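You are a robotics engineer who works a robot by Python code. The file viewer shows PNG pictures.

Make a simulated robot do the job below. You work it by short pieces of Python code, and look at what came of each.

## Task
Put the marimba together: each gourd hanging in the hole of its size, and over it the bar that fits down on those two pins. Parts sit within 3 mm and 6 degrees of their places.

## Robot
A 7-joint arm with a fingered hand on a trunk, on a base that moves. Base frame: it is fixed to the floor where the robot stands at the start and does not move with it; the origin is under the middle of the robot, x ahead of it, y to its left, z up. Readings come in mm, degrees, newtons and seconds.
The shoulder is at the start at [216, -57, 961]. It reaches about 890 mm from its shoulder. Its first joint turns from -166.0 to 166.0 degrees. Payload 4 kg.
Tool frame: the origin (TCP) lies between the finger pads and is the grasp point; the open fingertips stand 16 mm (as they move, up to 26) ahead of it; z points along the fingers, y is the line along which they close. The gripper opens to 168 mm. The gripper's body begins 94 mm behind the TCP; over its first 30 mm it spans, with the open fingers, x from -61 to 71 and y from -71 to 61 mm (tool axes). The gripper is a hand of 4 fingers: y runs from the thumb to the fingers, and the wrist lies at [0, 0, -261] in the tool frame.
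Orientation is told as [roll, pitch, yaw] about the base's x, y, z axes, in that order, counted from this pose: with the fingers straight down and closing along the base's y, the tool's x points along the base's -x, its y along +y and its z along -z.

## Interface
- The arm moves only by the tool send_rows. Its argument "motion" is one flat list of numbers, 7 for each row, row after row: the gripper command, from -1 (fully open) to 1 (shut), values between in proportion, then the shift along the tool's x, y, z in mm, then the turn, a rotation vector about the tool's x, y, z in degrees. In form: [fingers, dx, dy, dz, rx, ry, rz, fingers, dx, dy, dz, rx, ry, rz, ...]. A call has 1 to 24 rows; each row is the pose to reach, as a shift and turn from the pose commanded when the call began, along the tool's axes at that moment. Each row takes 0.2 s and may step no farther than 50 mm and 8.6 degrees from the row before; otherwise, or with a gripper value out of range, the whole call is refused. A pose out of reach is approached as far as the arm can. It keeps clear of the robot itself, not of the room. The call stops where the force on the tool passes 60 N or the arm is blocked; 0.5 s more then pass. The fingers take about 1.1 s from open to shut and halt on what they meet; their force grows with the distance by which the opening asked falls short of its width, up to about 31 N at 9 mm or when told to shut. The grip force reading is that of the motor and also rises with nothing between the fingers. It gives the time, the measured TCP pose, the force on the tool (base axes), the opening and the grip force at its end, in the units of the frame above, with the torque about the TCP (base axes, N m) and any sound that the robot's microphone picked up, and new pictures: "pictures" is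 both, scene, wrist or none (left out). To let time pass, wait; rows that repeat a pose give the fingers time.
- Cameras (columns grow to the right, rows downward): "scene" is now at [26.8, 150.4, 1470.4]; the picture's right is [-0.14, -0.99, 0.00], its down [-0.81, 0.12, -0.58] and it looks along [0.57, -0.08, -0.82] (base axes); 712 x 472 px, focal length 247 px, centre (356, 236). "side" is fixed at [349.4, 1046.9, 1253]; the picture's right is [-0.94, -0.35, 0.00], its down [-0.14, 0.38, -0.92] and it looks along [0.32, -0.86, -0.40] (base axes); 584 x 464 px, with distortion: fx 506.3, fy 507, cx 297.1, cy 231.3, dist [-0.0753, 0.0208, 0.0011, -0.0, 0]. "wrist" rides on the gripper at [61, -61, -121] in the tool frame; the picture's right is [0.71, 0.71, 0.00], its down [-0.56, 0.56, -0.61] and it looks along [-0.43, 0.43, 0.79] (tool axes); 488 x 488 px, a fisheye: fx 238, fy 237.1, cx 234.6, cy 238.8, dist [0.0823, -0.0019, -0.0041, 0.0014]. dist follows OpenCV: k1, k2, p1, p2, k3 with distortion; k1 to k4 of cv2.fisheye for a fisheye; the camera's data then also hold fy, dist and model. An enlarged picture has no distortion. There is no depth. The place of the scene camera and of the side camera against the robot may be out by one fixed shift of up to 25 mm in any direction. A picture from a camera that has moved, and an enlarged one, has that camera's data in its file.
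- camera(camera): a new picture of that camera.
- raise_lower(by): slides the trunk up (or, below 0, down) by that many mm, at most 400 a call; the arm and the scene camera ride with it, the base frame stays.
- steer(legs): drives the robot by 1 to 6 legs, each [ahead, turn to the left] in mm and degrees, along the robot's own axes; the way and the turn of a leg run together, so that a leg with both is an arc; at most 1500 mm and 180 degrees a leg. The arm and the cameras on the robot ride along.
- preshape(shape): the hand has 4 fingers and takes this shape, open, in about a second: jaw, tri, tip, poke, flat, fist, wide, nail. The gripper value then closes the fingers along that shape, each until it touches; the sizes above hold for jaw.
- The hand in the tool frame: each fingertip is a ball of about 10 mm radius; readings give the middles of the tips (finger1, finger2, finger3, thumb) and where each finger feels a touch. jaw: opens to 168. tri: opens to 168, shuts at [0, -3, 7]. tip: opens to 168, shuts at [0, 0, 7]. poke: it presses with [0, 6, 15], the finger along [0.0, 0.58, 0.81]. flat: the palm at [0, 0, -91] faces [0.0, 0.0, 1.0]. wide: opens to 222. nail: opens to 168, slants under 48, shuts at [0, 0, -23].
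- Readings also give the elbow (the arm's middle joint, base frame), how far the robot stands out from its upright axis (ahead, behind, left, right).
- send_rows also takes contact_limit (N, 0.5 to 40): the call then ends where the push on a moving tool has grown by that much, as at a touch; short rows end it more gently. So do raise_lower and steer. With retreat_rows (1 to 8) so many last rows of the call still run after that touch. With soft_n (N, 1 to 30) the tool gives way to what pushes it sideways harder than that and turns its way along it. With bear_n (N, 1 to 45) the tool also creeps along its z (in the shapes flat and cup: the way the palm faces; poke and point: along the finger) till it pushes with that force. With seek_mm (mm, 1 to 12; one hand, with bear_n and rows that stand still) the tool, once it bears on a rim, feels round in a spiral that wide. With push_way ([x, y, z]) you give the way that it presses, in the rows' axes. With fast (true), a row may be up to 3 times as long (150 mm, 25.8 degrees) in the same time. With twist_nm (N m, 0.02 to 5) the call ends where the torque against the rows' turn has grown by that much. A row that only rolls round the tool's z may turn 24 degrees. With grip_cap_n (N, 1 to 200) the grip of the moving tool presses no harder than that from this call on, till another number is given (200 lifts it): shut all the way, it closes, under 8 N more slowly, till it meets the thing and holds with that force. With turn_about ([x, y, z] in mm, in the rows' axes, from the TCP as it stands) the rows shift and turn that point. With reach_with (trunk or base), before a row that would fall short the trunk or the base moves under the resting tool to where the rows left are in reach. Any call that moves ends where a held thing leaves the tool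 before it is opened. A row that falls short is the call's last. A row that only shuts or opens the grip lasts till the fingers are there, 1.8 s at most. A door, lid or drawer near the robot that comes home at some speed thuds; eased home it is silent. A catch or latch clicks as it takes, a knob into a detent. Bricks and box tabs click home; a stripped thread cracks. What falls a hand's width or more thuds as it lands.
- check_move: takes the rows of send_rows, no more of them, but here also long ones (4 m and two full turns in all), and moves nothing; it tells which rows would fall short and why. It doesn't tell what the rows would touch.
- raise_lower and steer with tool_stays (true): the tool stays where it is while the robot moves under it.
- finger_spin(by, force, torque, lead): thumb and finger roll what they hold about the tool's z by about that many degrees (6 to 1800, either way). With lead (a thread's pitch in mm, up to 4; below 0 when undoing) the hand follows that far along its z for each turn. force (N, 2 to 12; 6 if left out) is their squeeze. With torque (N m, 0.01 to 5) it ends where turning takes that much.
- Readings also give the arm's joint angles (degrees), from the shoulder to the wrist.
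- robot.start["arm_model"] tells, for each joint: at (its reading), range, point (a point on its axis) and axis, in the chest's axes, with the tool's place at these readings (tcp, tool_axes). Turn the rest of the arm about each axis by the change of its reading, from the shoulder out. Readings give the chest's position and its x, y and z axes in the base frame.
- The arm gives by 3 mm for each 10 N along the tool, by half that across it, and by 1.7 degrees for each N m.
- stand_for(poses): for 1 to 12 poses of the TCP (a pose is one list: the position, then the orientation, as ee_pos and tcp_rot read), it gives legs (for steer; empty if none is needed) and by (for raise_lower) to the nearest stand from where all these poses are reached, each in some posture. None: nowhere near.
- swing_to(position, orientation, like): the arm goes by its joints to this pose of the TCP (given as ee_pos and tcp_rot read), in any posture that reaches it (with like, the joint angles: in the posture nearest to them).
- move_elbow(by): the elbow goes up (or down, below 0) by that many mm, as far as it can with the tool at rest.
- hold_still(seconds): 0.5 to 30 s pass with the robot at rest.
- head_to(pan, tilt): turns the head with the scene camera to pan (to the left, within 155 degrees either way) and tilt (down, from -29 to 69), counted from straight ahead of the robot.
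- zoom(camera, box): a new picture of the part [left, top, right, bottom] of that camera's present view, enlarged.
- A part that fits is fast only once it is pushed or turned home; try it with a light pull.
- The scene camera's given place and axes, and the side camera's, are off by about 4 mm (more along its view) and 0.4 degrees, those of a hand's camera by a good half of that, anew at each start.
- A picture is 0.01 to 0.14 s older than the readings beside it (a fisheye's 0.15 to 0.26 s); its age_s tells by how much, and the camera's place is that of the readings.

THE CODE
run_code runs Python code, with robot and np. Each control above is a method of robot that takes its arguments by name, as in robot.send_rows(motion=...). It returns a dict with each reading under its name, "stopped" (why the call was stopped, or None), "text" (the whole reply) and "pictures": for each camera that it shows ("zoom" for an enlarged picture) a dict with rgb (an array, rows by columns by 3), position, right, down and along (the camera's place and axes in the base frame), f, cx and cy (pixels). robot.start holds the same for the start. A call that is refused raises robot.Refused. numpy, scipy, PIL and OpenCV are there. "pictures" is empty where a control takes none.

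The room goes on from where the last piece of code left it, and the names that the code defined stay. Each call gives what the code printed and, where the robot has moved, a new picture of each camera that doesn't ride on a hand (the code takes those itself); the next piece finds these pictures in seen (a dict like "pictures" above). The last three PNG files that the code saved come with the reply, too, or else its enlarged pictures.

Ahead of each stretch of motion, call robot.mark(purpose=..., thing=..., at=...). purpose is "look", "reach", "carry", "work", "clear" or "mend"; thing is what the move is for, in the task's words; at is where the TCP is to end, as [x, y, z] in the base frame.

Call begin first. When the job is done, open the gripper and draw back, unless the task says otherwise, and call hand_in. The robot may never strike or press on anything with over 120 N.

Request:
begin()

```text
The code runs in /workdir/runs/start0.
time_s: 0.0
ee_pos: [449.7, -88.2, 1124.5]
tcp_rot: [0.0, 0.1, 0.0]
wrist_force: [-0.1, -0.5, -0.5]
ft_torque: [0.01, -0.02, 0.02]
width: 167.8
gripper_force: 0.0
shape: jaw
fingertips: [[92.7, 0.2, 7.2], [0.2, 93.9, 7.1], [-92.8, -0.3, 7.5], [0.1, -93.1, 7.1]]
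joint angles: [20.1, -12.4, -16.9, 97.4, 0.0, 99.5, -97.7]
elbow: [175.5, -50.8, 1301.8]
trunk travel left (down, up): [-525.0, 65.0]
robot x, y, heading: [2.9, 0.4, -0.0]
stands out: [553.0, 255.0, 267.0, 267.0]
chest position: [0.4, 0.5, 1041.1]
chest axes: [[1.0, 0.0, 0.0], [0.0, 1.0, 0.0], [0.0, 0.0, 1.0]]
head pan, tilt: [-8.3, 54.6]
at 0 s; pictures: scene, side
```

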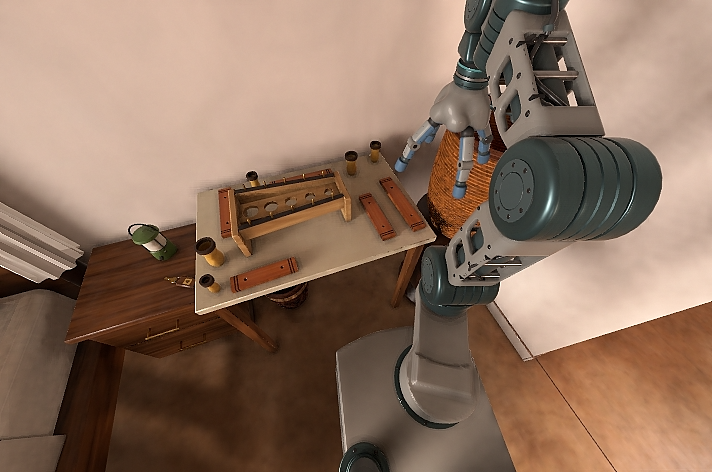

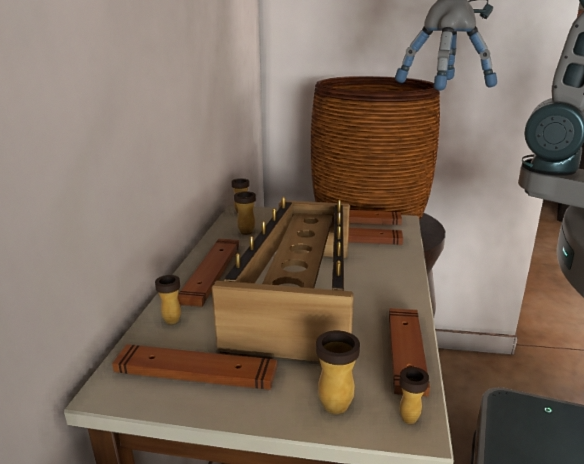

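```python
import numpy as np, cv2, json
from PIL import Image
print(robot.start.keys())
print(robot.start['arm_model'])
for k,v in robot.start['pictures'].items():
    print(k,{a:b for a,b in v.items() if a!='rgb'})
def save(p,name):
    Image.fromarray(p['rgb']).save(name)
z=robot.zoom(camera='scene',box=[180,130,450,320])
print(z['text']); 
zs0=z['pictures']['zoom']; print({a:b for a,b in zs0.items() if a!='rgb'}, zs0['rgb'].shape)
save(zs0,'a.png')
z=robot.zoom(camera='side',box=[90,160,460,440])
zd0=z['pictures']['zoom']; print({a:b for a,b in zd0.items() if a!='rgb'}, zd0['rgb'].shape)
save(zd0,'b.png')
```

```text
dict_keys(['stopped', 'text', 'time_s', 'ee_pos', 'tcp_rot', 'wrist_force', 'ft_torque', 'width', 'gripper_force', 'shape', 'fingertips', 'joint angles', 'elbow', 'trunk travel left (down, up)', 'robot x, y, heading', 'stands out', 'chest position', 'chest axes', 'head pan, tilt', 'pictures', 'arm_model'])
{'at': [20.11, -12.39, -16.92, 97.43, -0.01, 99.5, -97.72], 'range': [[-164.0, 164.0], [-135.0, 135.0], [-84.0, 118.0], [2.0, 147.0], [-84.0, 84.0], [-115.0, 115.0], [-172.0, 172.0]], 'point': [[60.0, 0.0, -159.7], [215.9, -57.1, -79.7], [215.9, -57.1, 0.1], [174.3, -51.5, 261.4], [375.1, -78.7, 331.8], [448.3, -88.6, 344.2], [448.3, -88.6, 274.2]], 'axis': [[0.0, 0.0, -1.0], [0.0, 0.0, -1.0], [0.1344, 0.9909, 0.0], [0.1344, 0.9909, 0.0], [0.1635, -0.0222, -0.9863], [0.1342, 0.9909, 0.0], [0.0, 0.0, -1.0]], 'slides': [False, False, False, False, False, False, False], 'tcp': [448.3, -88.6, 83.4], 'tool_axes': [[-1.0, 0.0, 0.0], [0.0, 1.0, 0.0], [0.0, 0.0, -1.0]]}
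scene {'position': array([  26.8,  150.4, 1470.4]), 'right': array([-0.1438, -0.9896,  0.    ]), 'down': array([-0.807 ,  0.1172, -0.5789]), 'along': array([ 0.5728, -0.0833, -0.8154]), 'f': 246.9, 'cx': 356.0, 'cy': 236.0, 'age_s': 0.019}
wrist {'position': array([ 387.8, -148.6, 1242.3]), 'right': array([-0.7071,  0.7071,  0.0019]), 'down': array([0.5586, 0.5571, 0.6145]), 'along': array([ 0.4334,  0.4356, -0.7889]), 'f': 238.0, 'cx': 234.6, 'cy': 238.8, 'fy': 237.1, 'dist': array([ 0.0823, -0.0019, -0.0041,  0.0014]), 'model': 'fisheye', 'age_s': 0.222}
side {'position': array([ 349.4, 1046.9, 1253. ]), 'right': array([-0.9351, -0.3545,  0.    ]), 'down': array([-0.1428,  0.3766, -0.9153]), 'along': array([ 0.3245, -0.8559, -0.4028]), 'f': 506.3, 'cx': 297.1, 'cy': 231.3, 'fy': 507.0, 'dist': array([-0.0753,  0.0208,  0.0011, -0.    ,  0.    ]), 'model': 'radial', 'age_s': 0.042}
2.48 times; it has an f, cx and cy of its own
{'position': array([  26.8,  150.4, 1470.4]), 'right': array([-0.1438, -0.9896,  0.    ]), 'down': array([-0.807 ,  0.1172, -0.5789]), 'along': array([ 0.5728, -0.0833, -0.8154]), 'f': 613.2, 'cx': 457.9, 'cy': 263.3, 'age_s': 0.019} (472, 712, 3)
{'position': array([ 349.4, 1046.9, 1253. ]), 'right': array([-0.9351, -0.3545,  0.    ]), 'down': array([-0.1428,  0.3766, -0.9153]), 'along': array([ 0.3245, -0.8559, -0.4028]), 'f': 782.1, 'cx': 327.4, 'cy': 122.2, 'age_s': 0.042} (462, 584, 3)
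at 0 s; pictures: a.png, b.png
```

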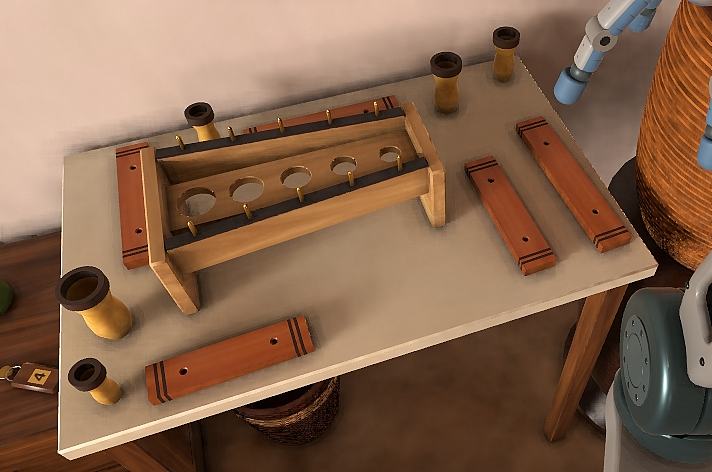

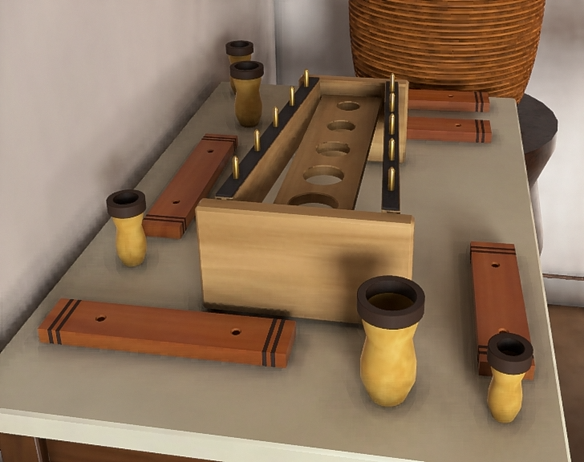

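```python
import pickle, os
def zoom(cam,box,name=None,up=1):
    p=robot.zoom(camera=cam,box=[int(b) for b in box])['pictures']['zoom']
    if name:
        im=Image.fromarray(p['rgb'])
        if up!=1: im=im.resize((int(im.width*up),int(im.height*up)),Image.LANCZOS)
        im.save(name)
    return p
Z={}
Z['s_frame']=zoom('scene',[228,160,360,250],'a.png',2)
Z['d_frame']=zoom('side',[200,185,360,312],'b.png',2)
w=robot.camera(camera='wrist')['pictures']['wrist']; save(w,'c.png')
for k in Z: print(k,Z[k]['f'],Z[k]['cx'],Z[k]['cy'],Z[k]['rgb'].shape)
```

```text
s_frame 1294.6 681.2 398.6 (472, 712, 3)
d_frame 1837.4 354.4 168.3 (462, 584, 3)
at 0 s; pictures: a.png, b.png, c.png
```

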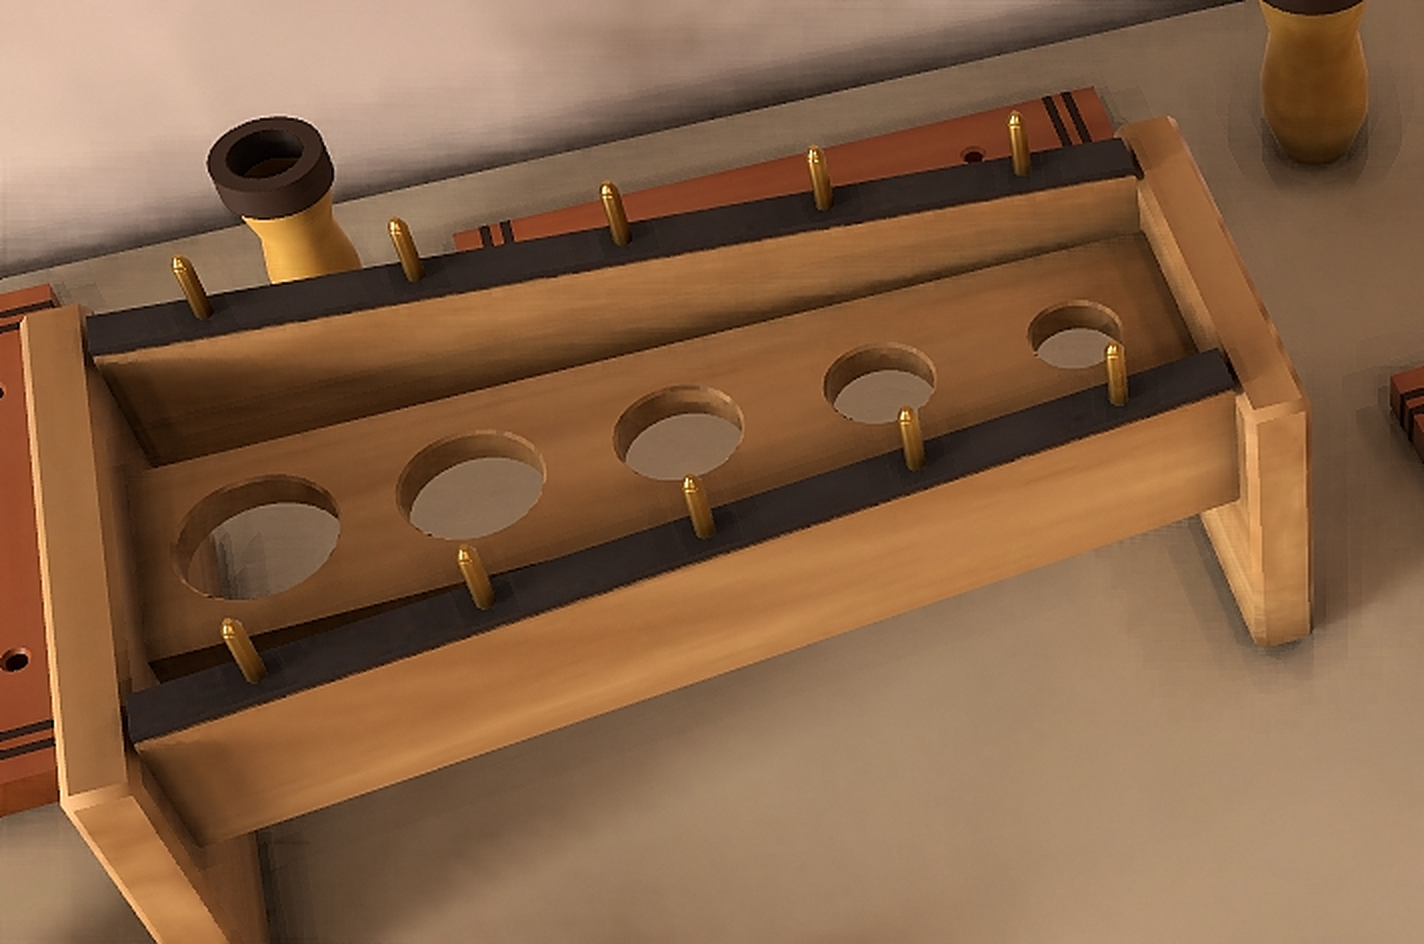

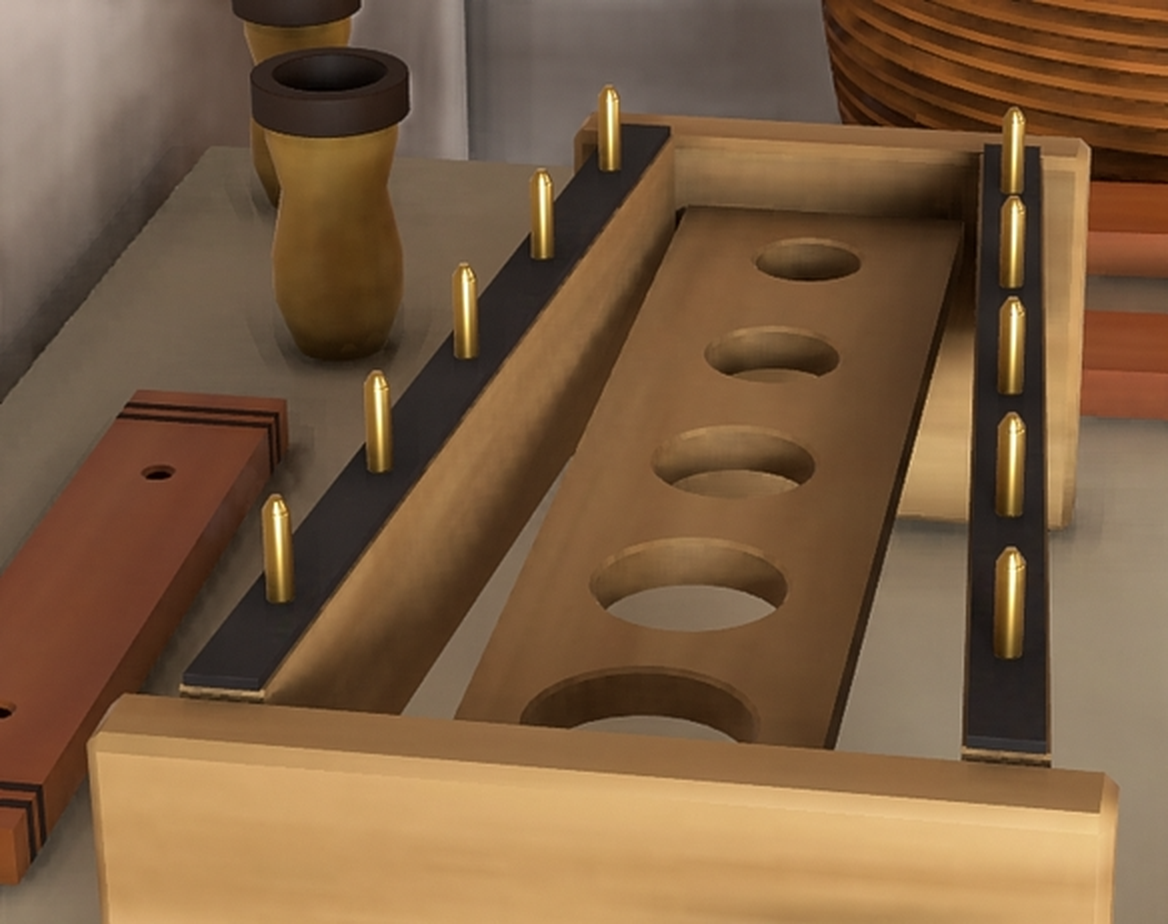

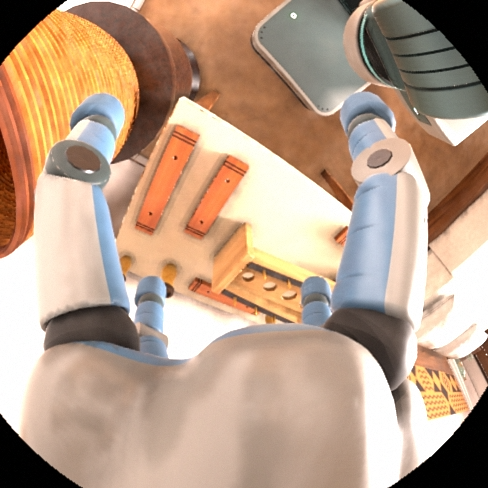

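```python
def ray(p,u,v):
    x=(u-p['cx'])/p['f']; y=(v-p['cy'])/p.get('fy',p['f'])
    m=p.get('model')
    if m=='fisheye':
        xy=cv2.fisheye.undistortPoints(np.array([[[x,y]]],float),np.eye(3),np.array(p['dist'],float))[0,0]; x,y=xy
    elif m=='radial':
        xy=cv2.undistortPoints(np.array([[[x,y]]],float),np.eye(3),np.array(p['dist'],float))[0,0]; x,y=xy
    d=np.array(p['along'])+x*np.array(p['right'])+y*np.array(p['down'])
    return np.array(p['position'],float), d/np.linalg.norm(d)
def proj(p,X):
    X=np.atleast_2d(X).astype(float)-p['position']
    c=np.stack([X@p['right'],X@p['down'],X@p['along']],1)
    m=p.get('model')
    if m=='fisheye':
        r=np.hypot(c[:,0],c[:,1]); th=np.arctan2(r,c[:,2]); k=p['dist']
        td=th*(1+k[0]*th**2+k[1]*th**4+k[2]*th**6+k[3]*th**8)
        x=c[:,0]/np.maximum(r,1e-9)*td; y=c[:,1]/np.maximum(r,1e-9)*td
    else:
        x=c[:,0]/c[:,2]; y=c[:,1]/c[:,2]
        if m=='radial':
            k1,k2,p1,p2,k3=p['dist']; r2=x*x+y*y; g=1+k1*r2+k2*r2**2+k3*r2**3
            x,y=x*g+2*p1*x*y+p2*(r2+2*x*x), y*g+p1*(r2+2*y*y)+2*p2*x*y
    return np.stack([x*p['f']+p['cx'],y*p.get('fy',p['f'])+p['cy']],1)
def tri(rays):
    A=np.zeros((3,3));b=np.zeros(3)
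    for o,d in rays:
        M=np.eye(3)-np.outer(d,d);A+=M;b+=M@o
    X=np.linalg.solve(A,b)
    return X,[float(np.linalg.norm(np.cross(X-o,d))) for o,d in rays]
def onz(p,u,v,z):
    o,d=ray(p,u,v); return o+d*(z-o[2])/d[2]
np.set_printoptions(precision=1,suppress=True,linewidth=160)
sf=[(180,258),(395,220),(607,184),(814,147),(1016,113)]
sn=[(229,620),(465,547),(690,477),(906,408),(1114,346)]
df=[(276,495),(376,371),(464,264),(541,170),(609,86)]
dn=[(1011,548),(1012,412),(1012,297),(1013,196),(1014,108)]
for a,b in list(zip(sf,df))+list(zip(sn,dn)):
    X,e=tri([ray(Z['s_frame'],a[0]/2-.25,a[1]/2-.25),ray(Z['d_frame'],b[0]/2-.25,b[1]/2-.25)]); print(X,np.round(e,1))
print('holes')
for a,b in zip([(257,537),(471,485),(678,433),(880,383),(1075,334)],[(641,722),(689,585),(734,462),(772,354),(808,259)]):
    X,e=tri([ray(Z['s_frame'],a[0]/2-.25,a[1]/2-.25),ray(Z['d_frame'],b[0]/2-.25,b[1]/2-.25)]); print(X,np.round(e,1))
print('table')
for a,b in [((519,57),(222,82)),((657,264),(517,99))]:
    X,e=tri([ray(zs0,*a),ray(zd0,*b)]); print(X,np.round(e,1))
Z['s_hand']=zoom('scene',[380,90,520,210],'a.png',2)
Z['d_hand']=zoom('side',[385,0,505,100],'b.png',2)
```

```text
[680.4 428.9 909.4] [1.5 1.5]
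[688.4 363.7 909.4] [1.4 1.4]
[696.2 297.8 908.9] [1.3 1.3]
[704.4 231.8 908.6] [1. 1.]
[712.2 165.9 908.3] [1.2 1.2]
[528.4 397.9 909.7] [1.5 1.5]
[546.8 334.2 909.4] [1.7 1.7]
[565.5 270.8 908.9] [1.8 1.8]
[584.1 207.2 908.7] [1.6 1.6]
[602.4 143.5 907.8] [2. 2.]
holes
[603.8 413.9 862.1] [1.6 1.6]
[617.6 349.6 860.9] [1.6 1.6]
[630.7 285.  860.9] [1.5 1.5]
[644.2 220.  860.5] [1.7 1.7]
[657.2 155.2 860.6] [1.4 1.4]
table
[ 985.5 -105.   756.1] [2.1 2.1]
[ 483.1 -201.1  761.2] [0.1 0.1]
at 0 s; pictures: a.png, b.png
```

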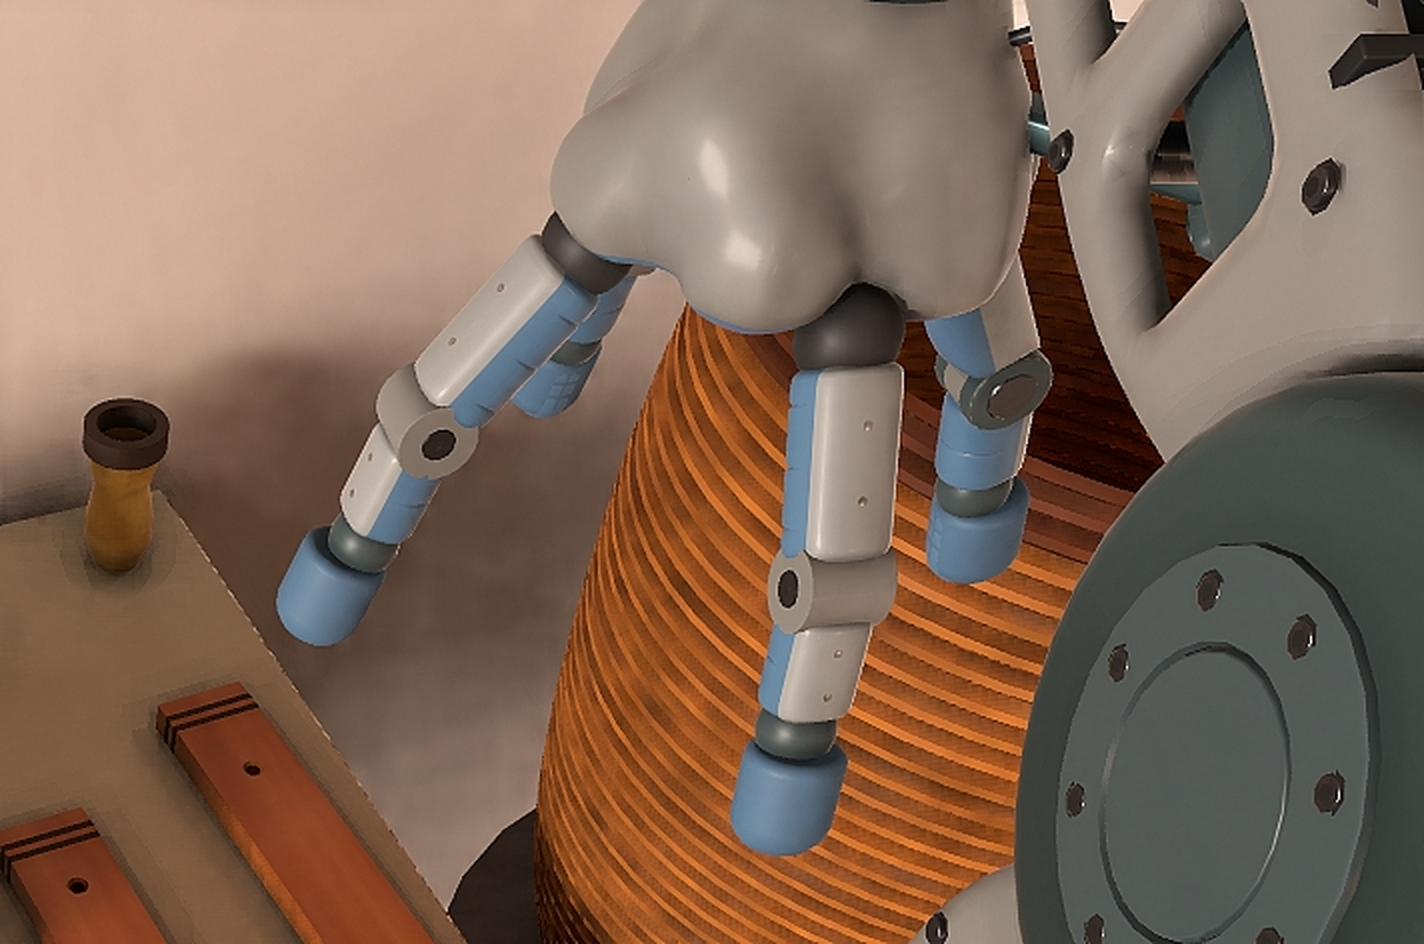

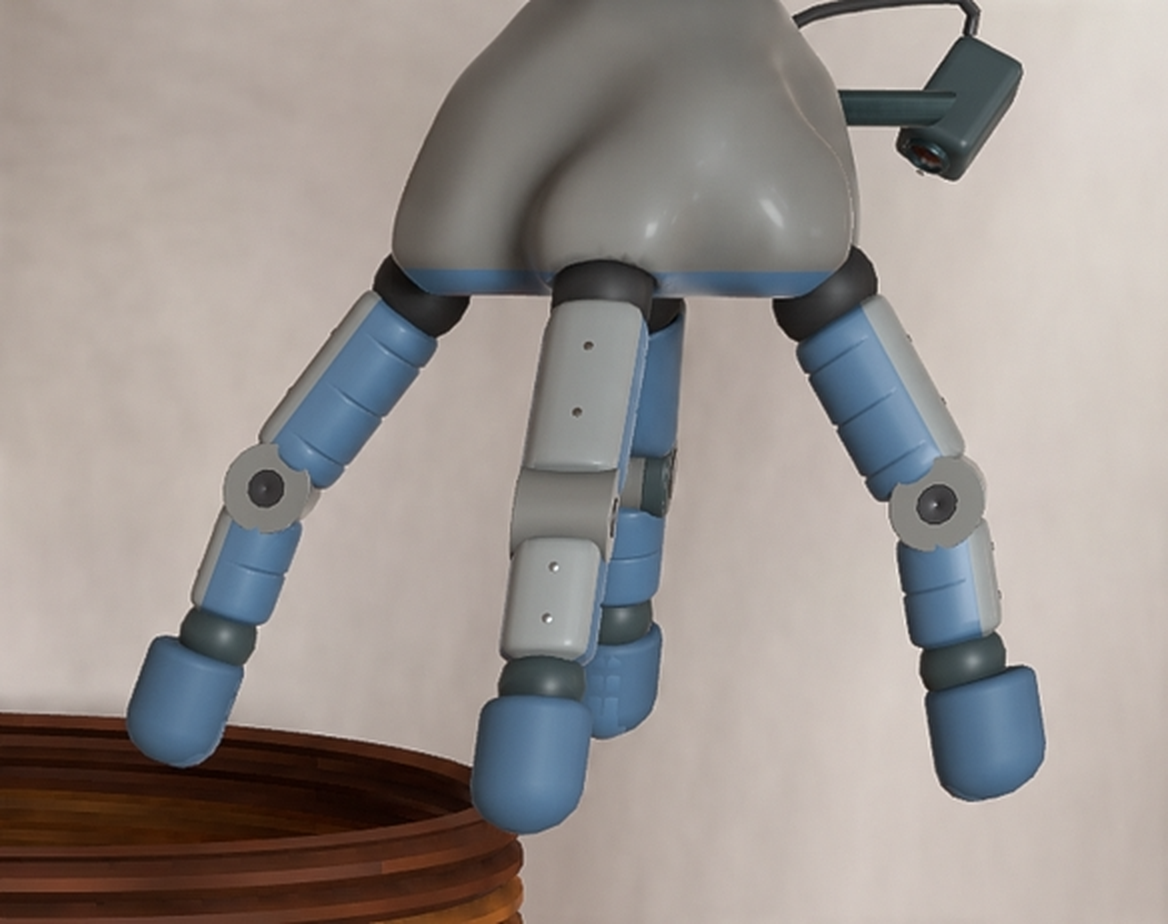

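```python
from scipy.spatial.transform import Rotation as Rot
R0=np.diag([-1.,1,-1])
def Rof(rpy): return Rot.from_euler('xyz',rpy,degrees=True).as_matrix()@R0
def rpyof(R): return Rot.from_matrix(R@R0).as_euler('xyz',degrees=True)
S=robot.start
R=Rof(S['tcp_rot']); tips=np.array(S['fingertips'])@R.T+S['ee_pos']
print(tips)
print(proj(Z['s_hand'],tips)*2+.5); print(proj(Z['d_hand'],tips)*2+.5)
obs_s=[(782,808),(321,603),(546,385),(971,541)]
obs_d=[(985,749),(527,779),(175,719),(610,693)]
for t,a,b in zip(tips,obs_s,obs_d):
    X,e=tri([ray(Z['s_hand'],a[0]/2-.25,a[1]/2-.25),ray(Z['d_hand'],b[0]/2-.25,b[1]/2-.25)]); print(X,X-t,np.round(e,1))
Z['s_left']=zoom('scene',[185,225,305,305],'a.png',2)
Z['s_right']=zoom('scene',[320,135,450,250],'b.png',2)
Z['s_far']=zoom('scene',[195,160,315,245],'c.png',2)
```

```text
[[ 357.   -88.  1117.5]
 [ 449.5    5.7 1117.4]
 [ 542.5  -88.5 1116.8]
 [ 449.6 -181.3 1117.4]]
[[709.7 796.9]
 [268.4 598.3]
 [495.2 378.6]
 [904.5 537.2]]
[[963.2 769.7]
 [508.6 802.7]
 [163.7 736.9]
 [590.7 708.4]]
[ 351.7 -104.8 1119. ] [ -5.3 -16.8   1.5] [1.9 1.9]
[ 446.2   -8.3 1119.3] [ -3.3 -14.    1.9] [2. 2.]
[ 541.3 -104.5 1117.1] [ -1.2 -16.    0.2] [2.7 2.7]
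[ 445.9 -199.5 1118.4] [ -3.6 -18.2   1. ] [1.2 1.2]
at 0 s; pictures: a.png, b.png, c.png
```

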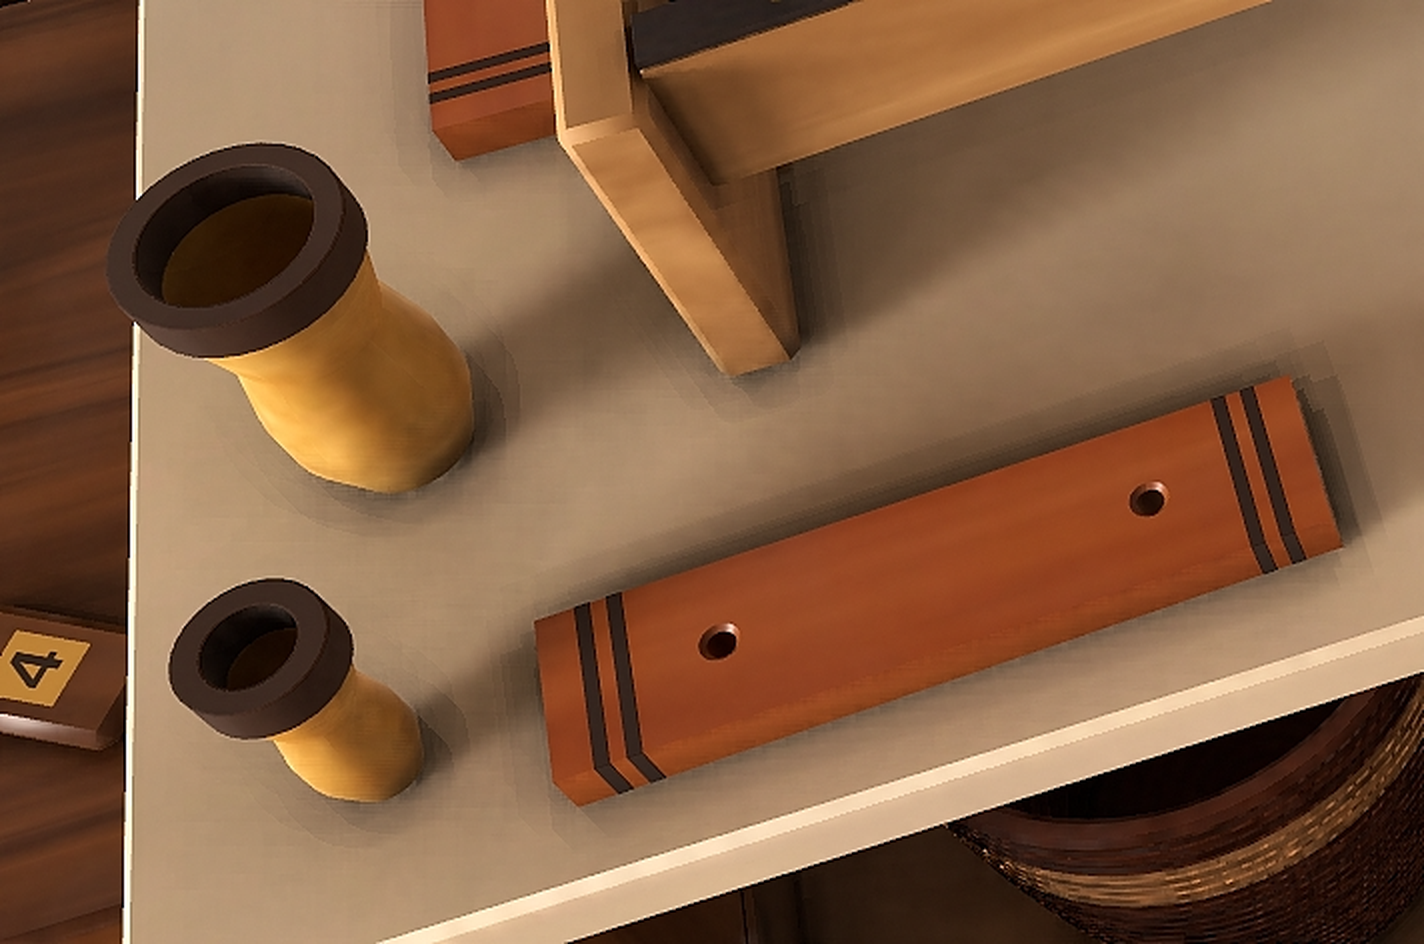

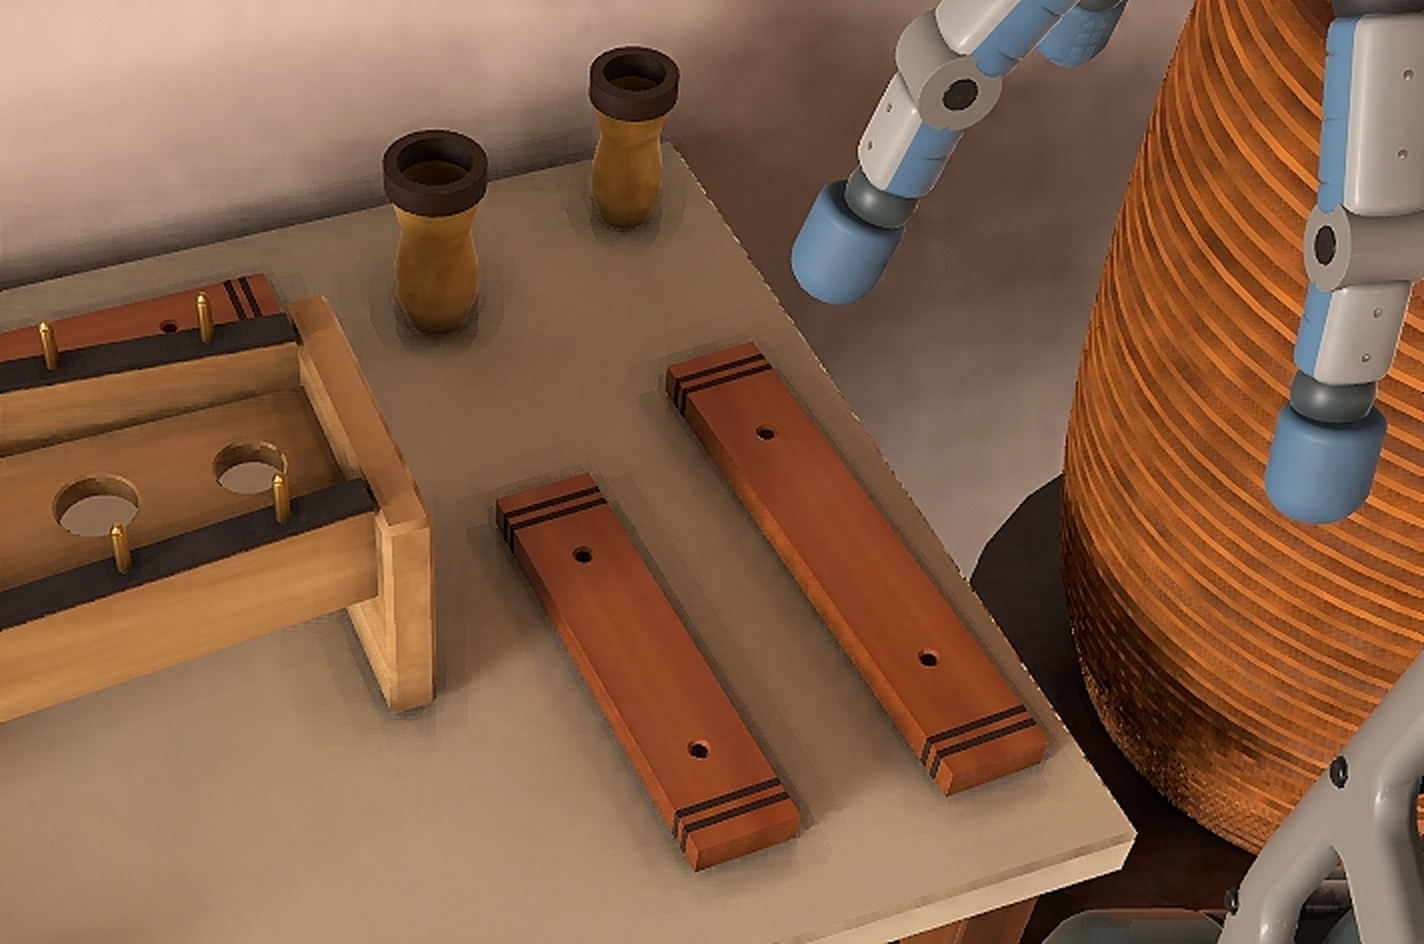

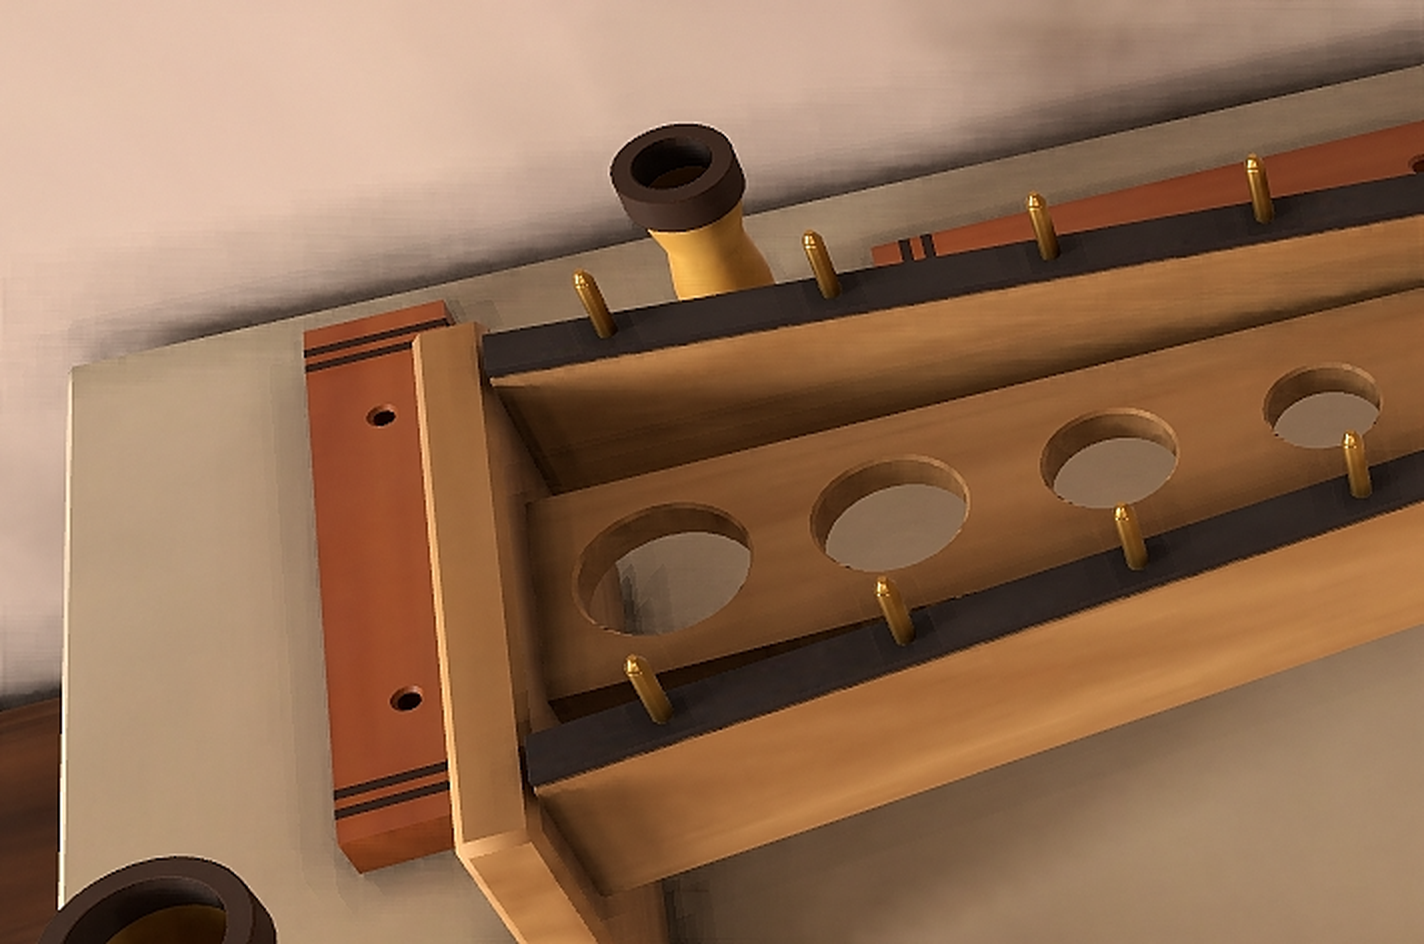

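```python
Z['d_left']=zoom('side',[105,265,285,400],'a.png',2)
Z['d_near']=zoom('side',[305,300,445,430],'b.png',2)
Z['d_far']=zoom('side',[165,170,285,310],'c.png',2)
```

```text
at 0 s; pictures: a.png, b.png, c.png
```

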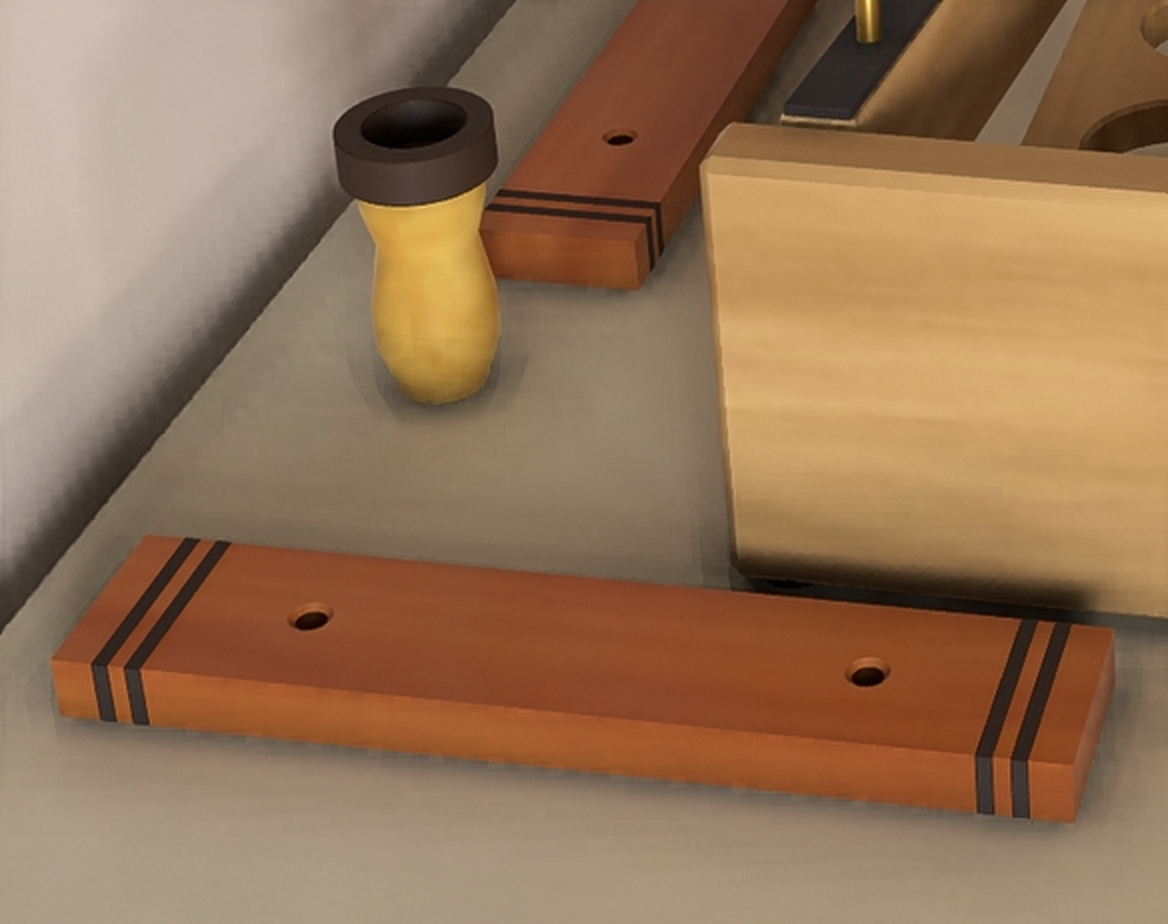

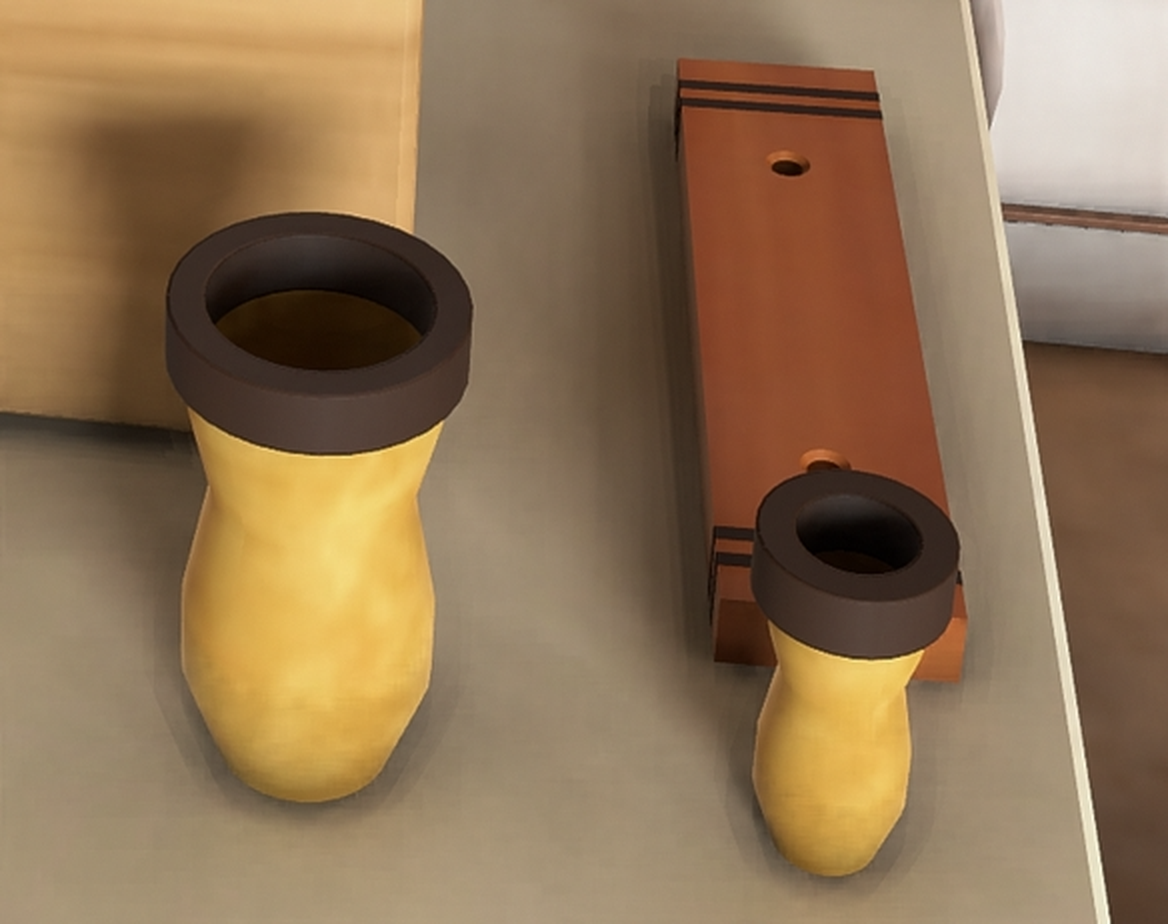

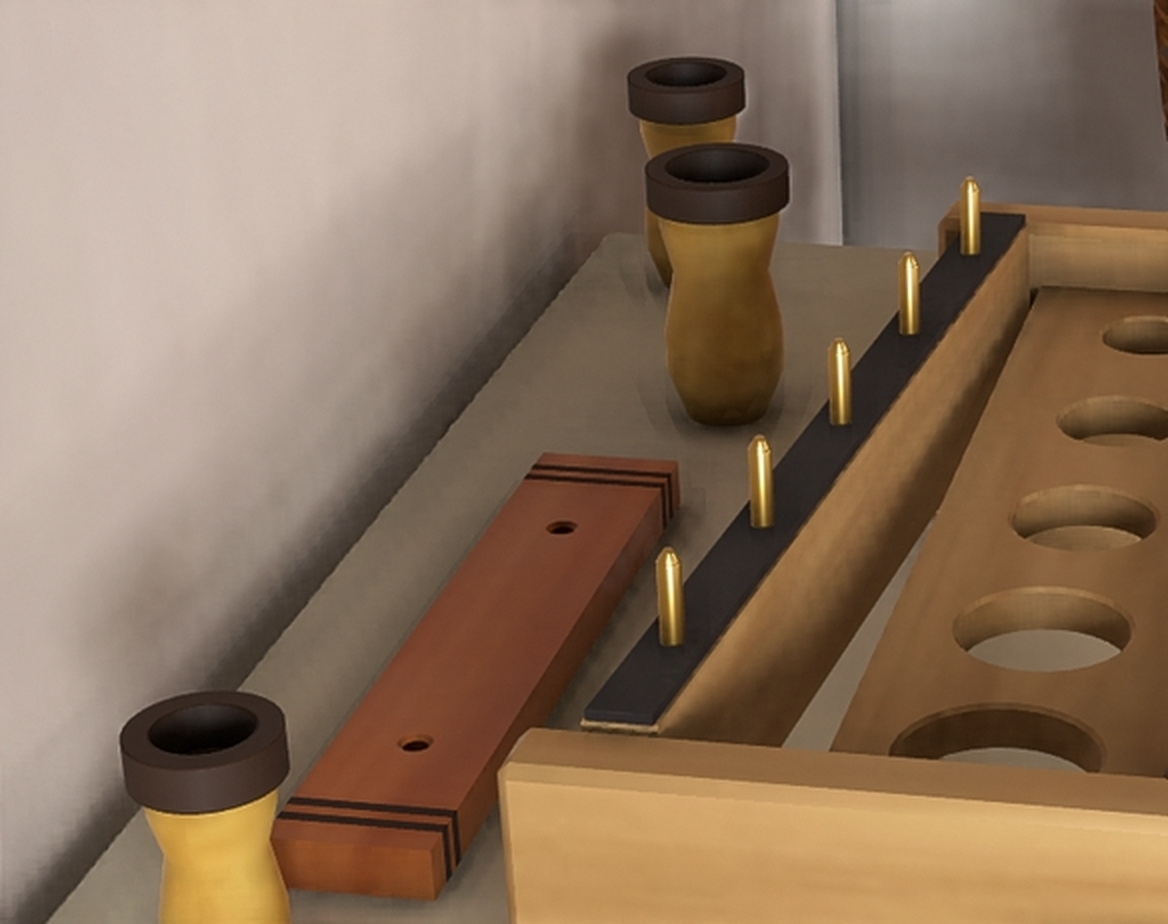

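```python
Z['d_right']=zoom('side',[335,190,432,267],'a.png',2)
Z['w_a']=zoom('wrist',[115,105,275,265],'b.png',2)
Z['w_b']=zoom('wrist',[180,205,320,345],'c.png',2)
print({a:b for a,b in Z['w_a'].items() if a!='rgb'})
```

```text
{'position': array([ 387.8, -148.6, 1242.3]), 'right': array([-0.7,  0.7,  0. ]), 'down': array([0.6, 0.6, 0.6]), 'along': array([ 0.4,  0.4, -0.8]), 'f': 625.5, 'cx': 369.8, 'cy': 413.7, 'age_s': 0.222}
at 0 s; pictures: a.png, b.png, c.png
```

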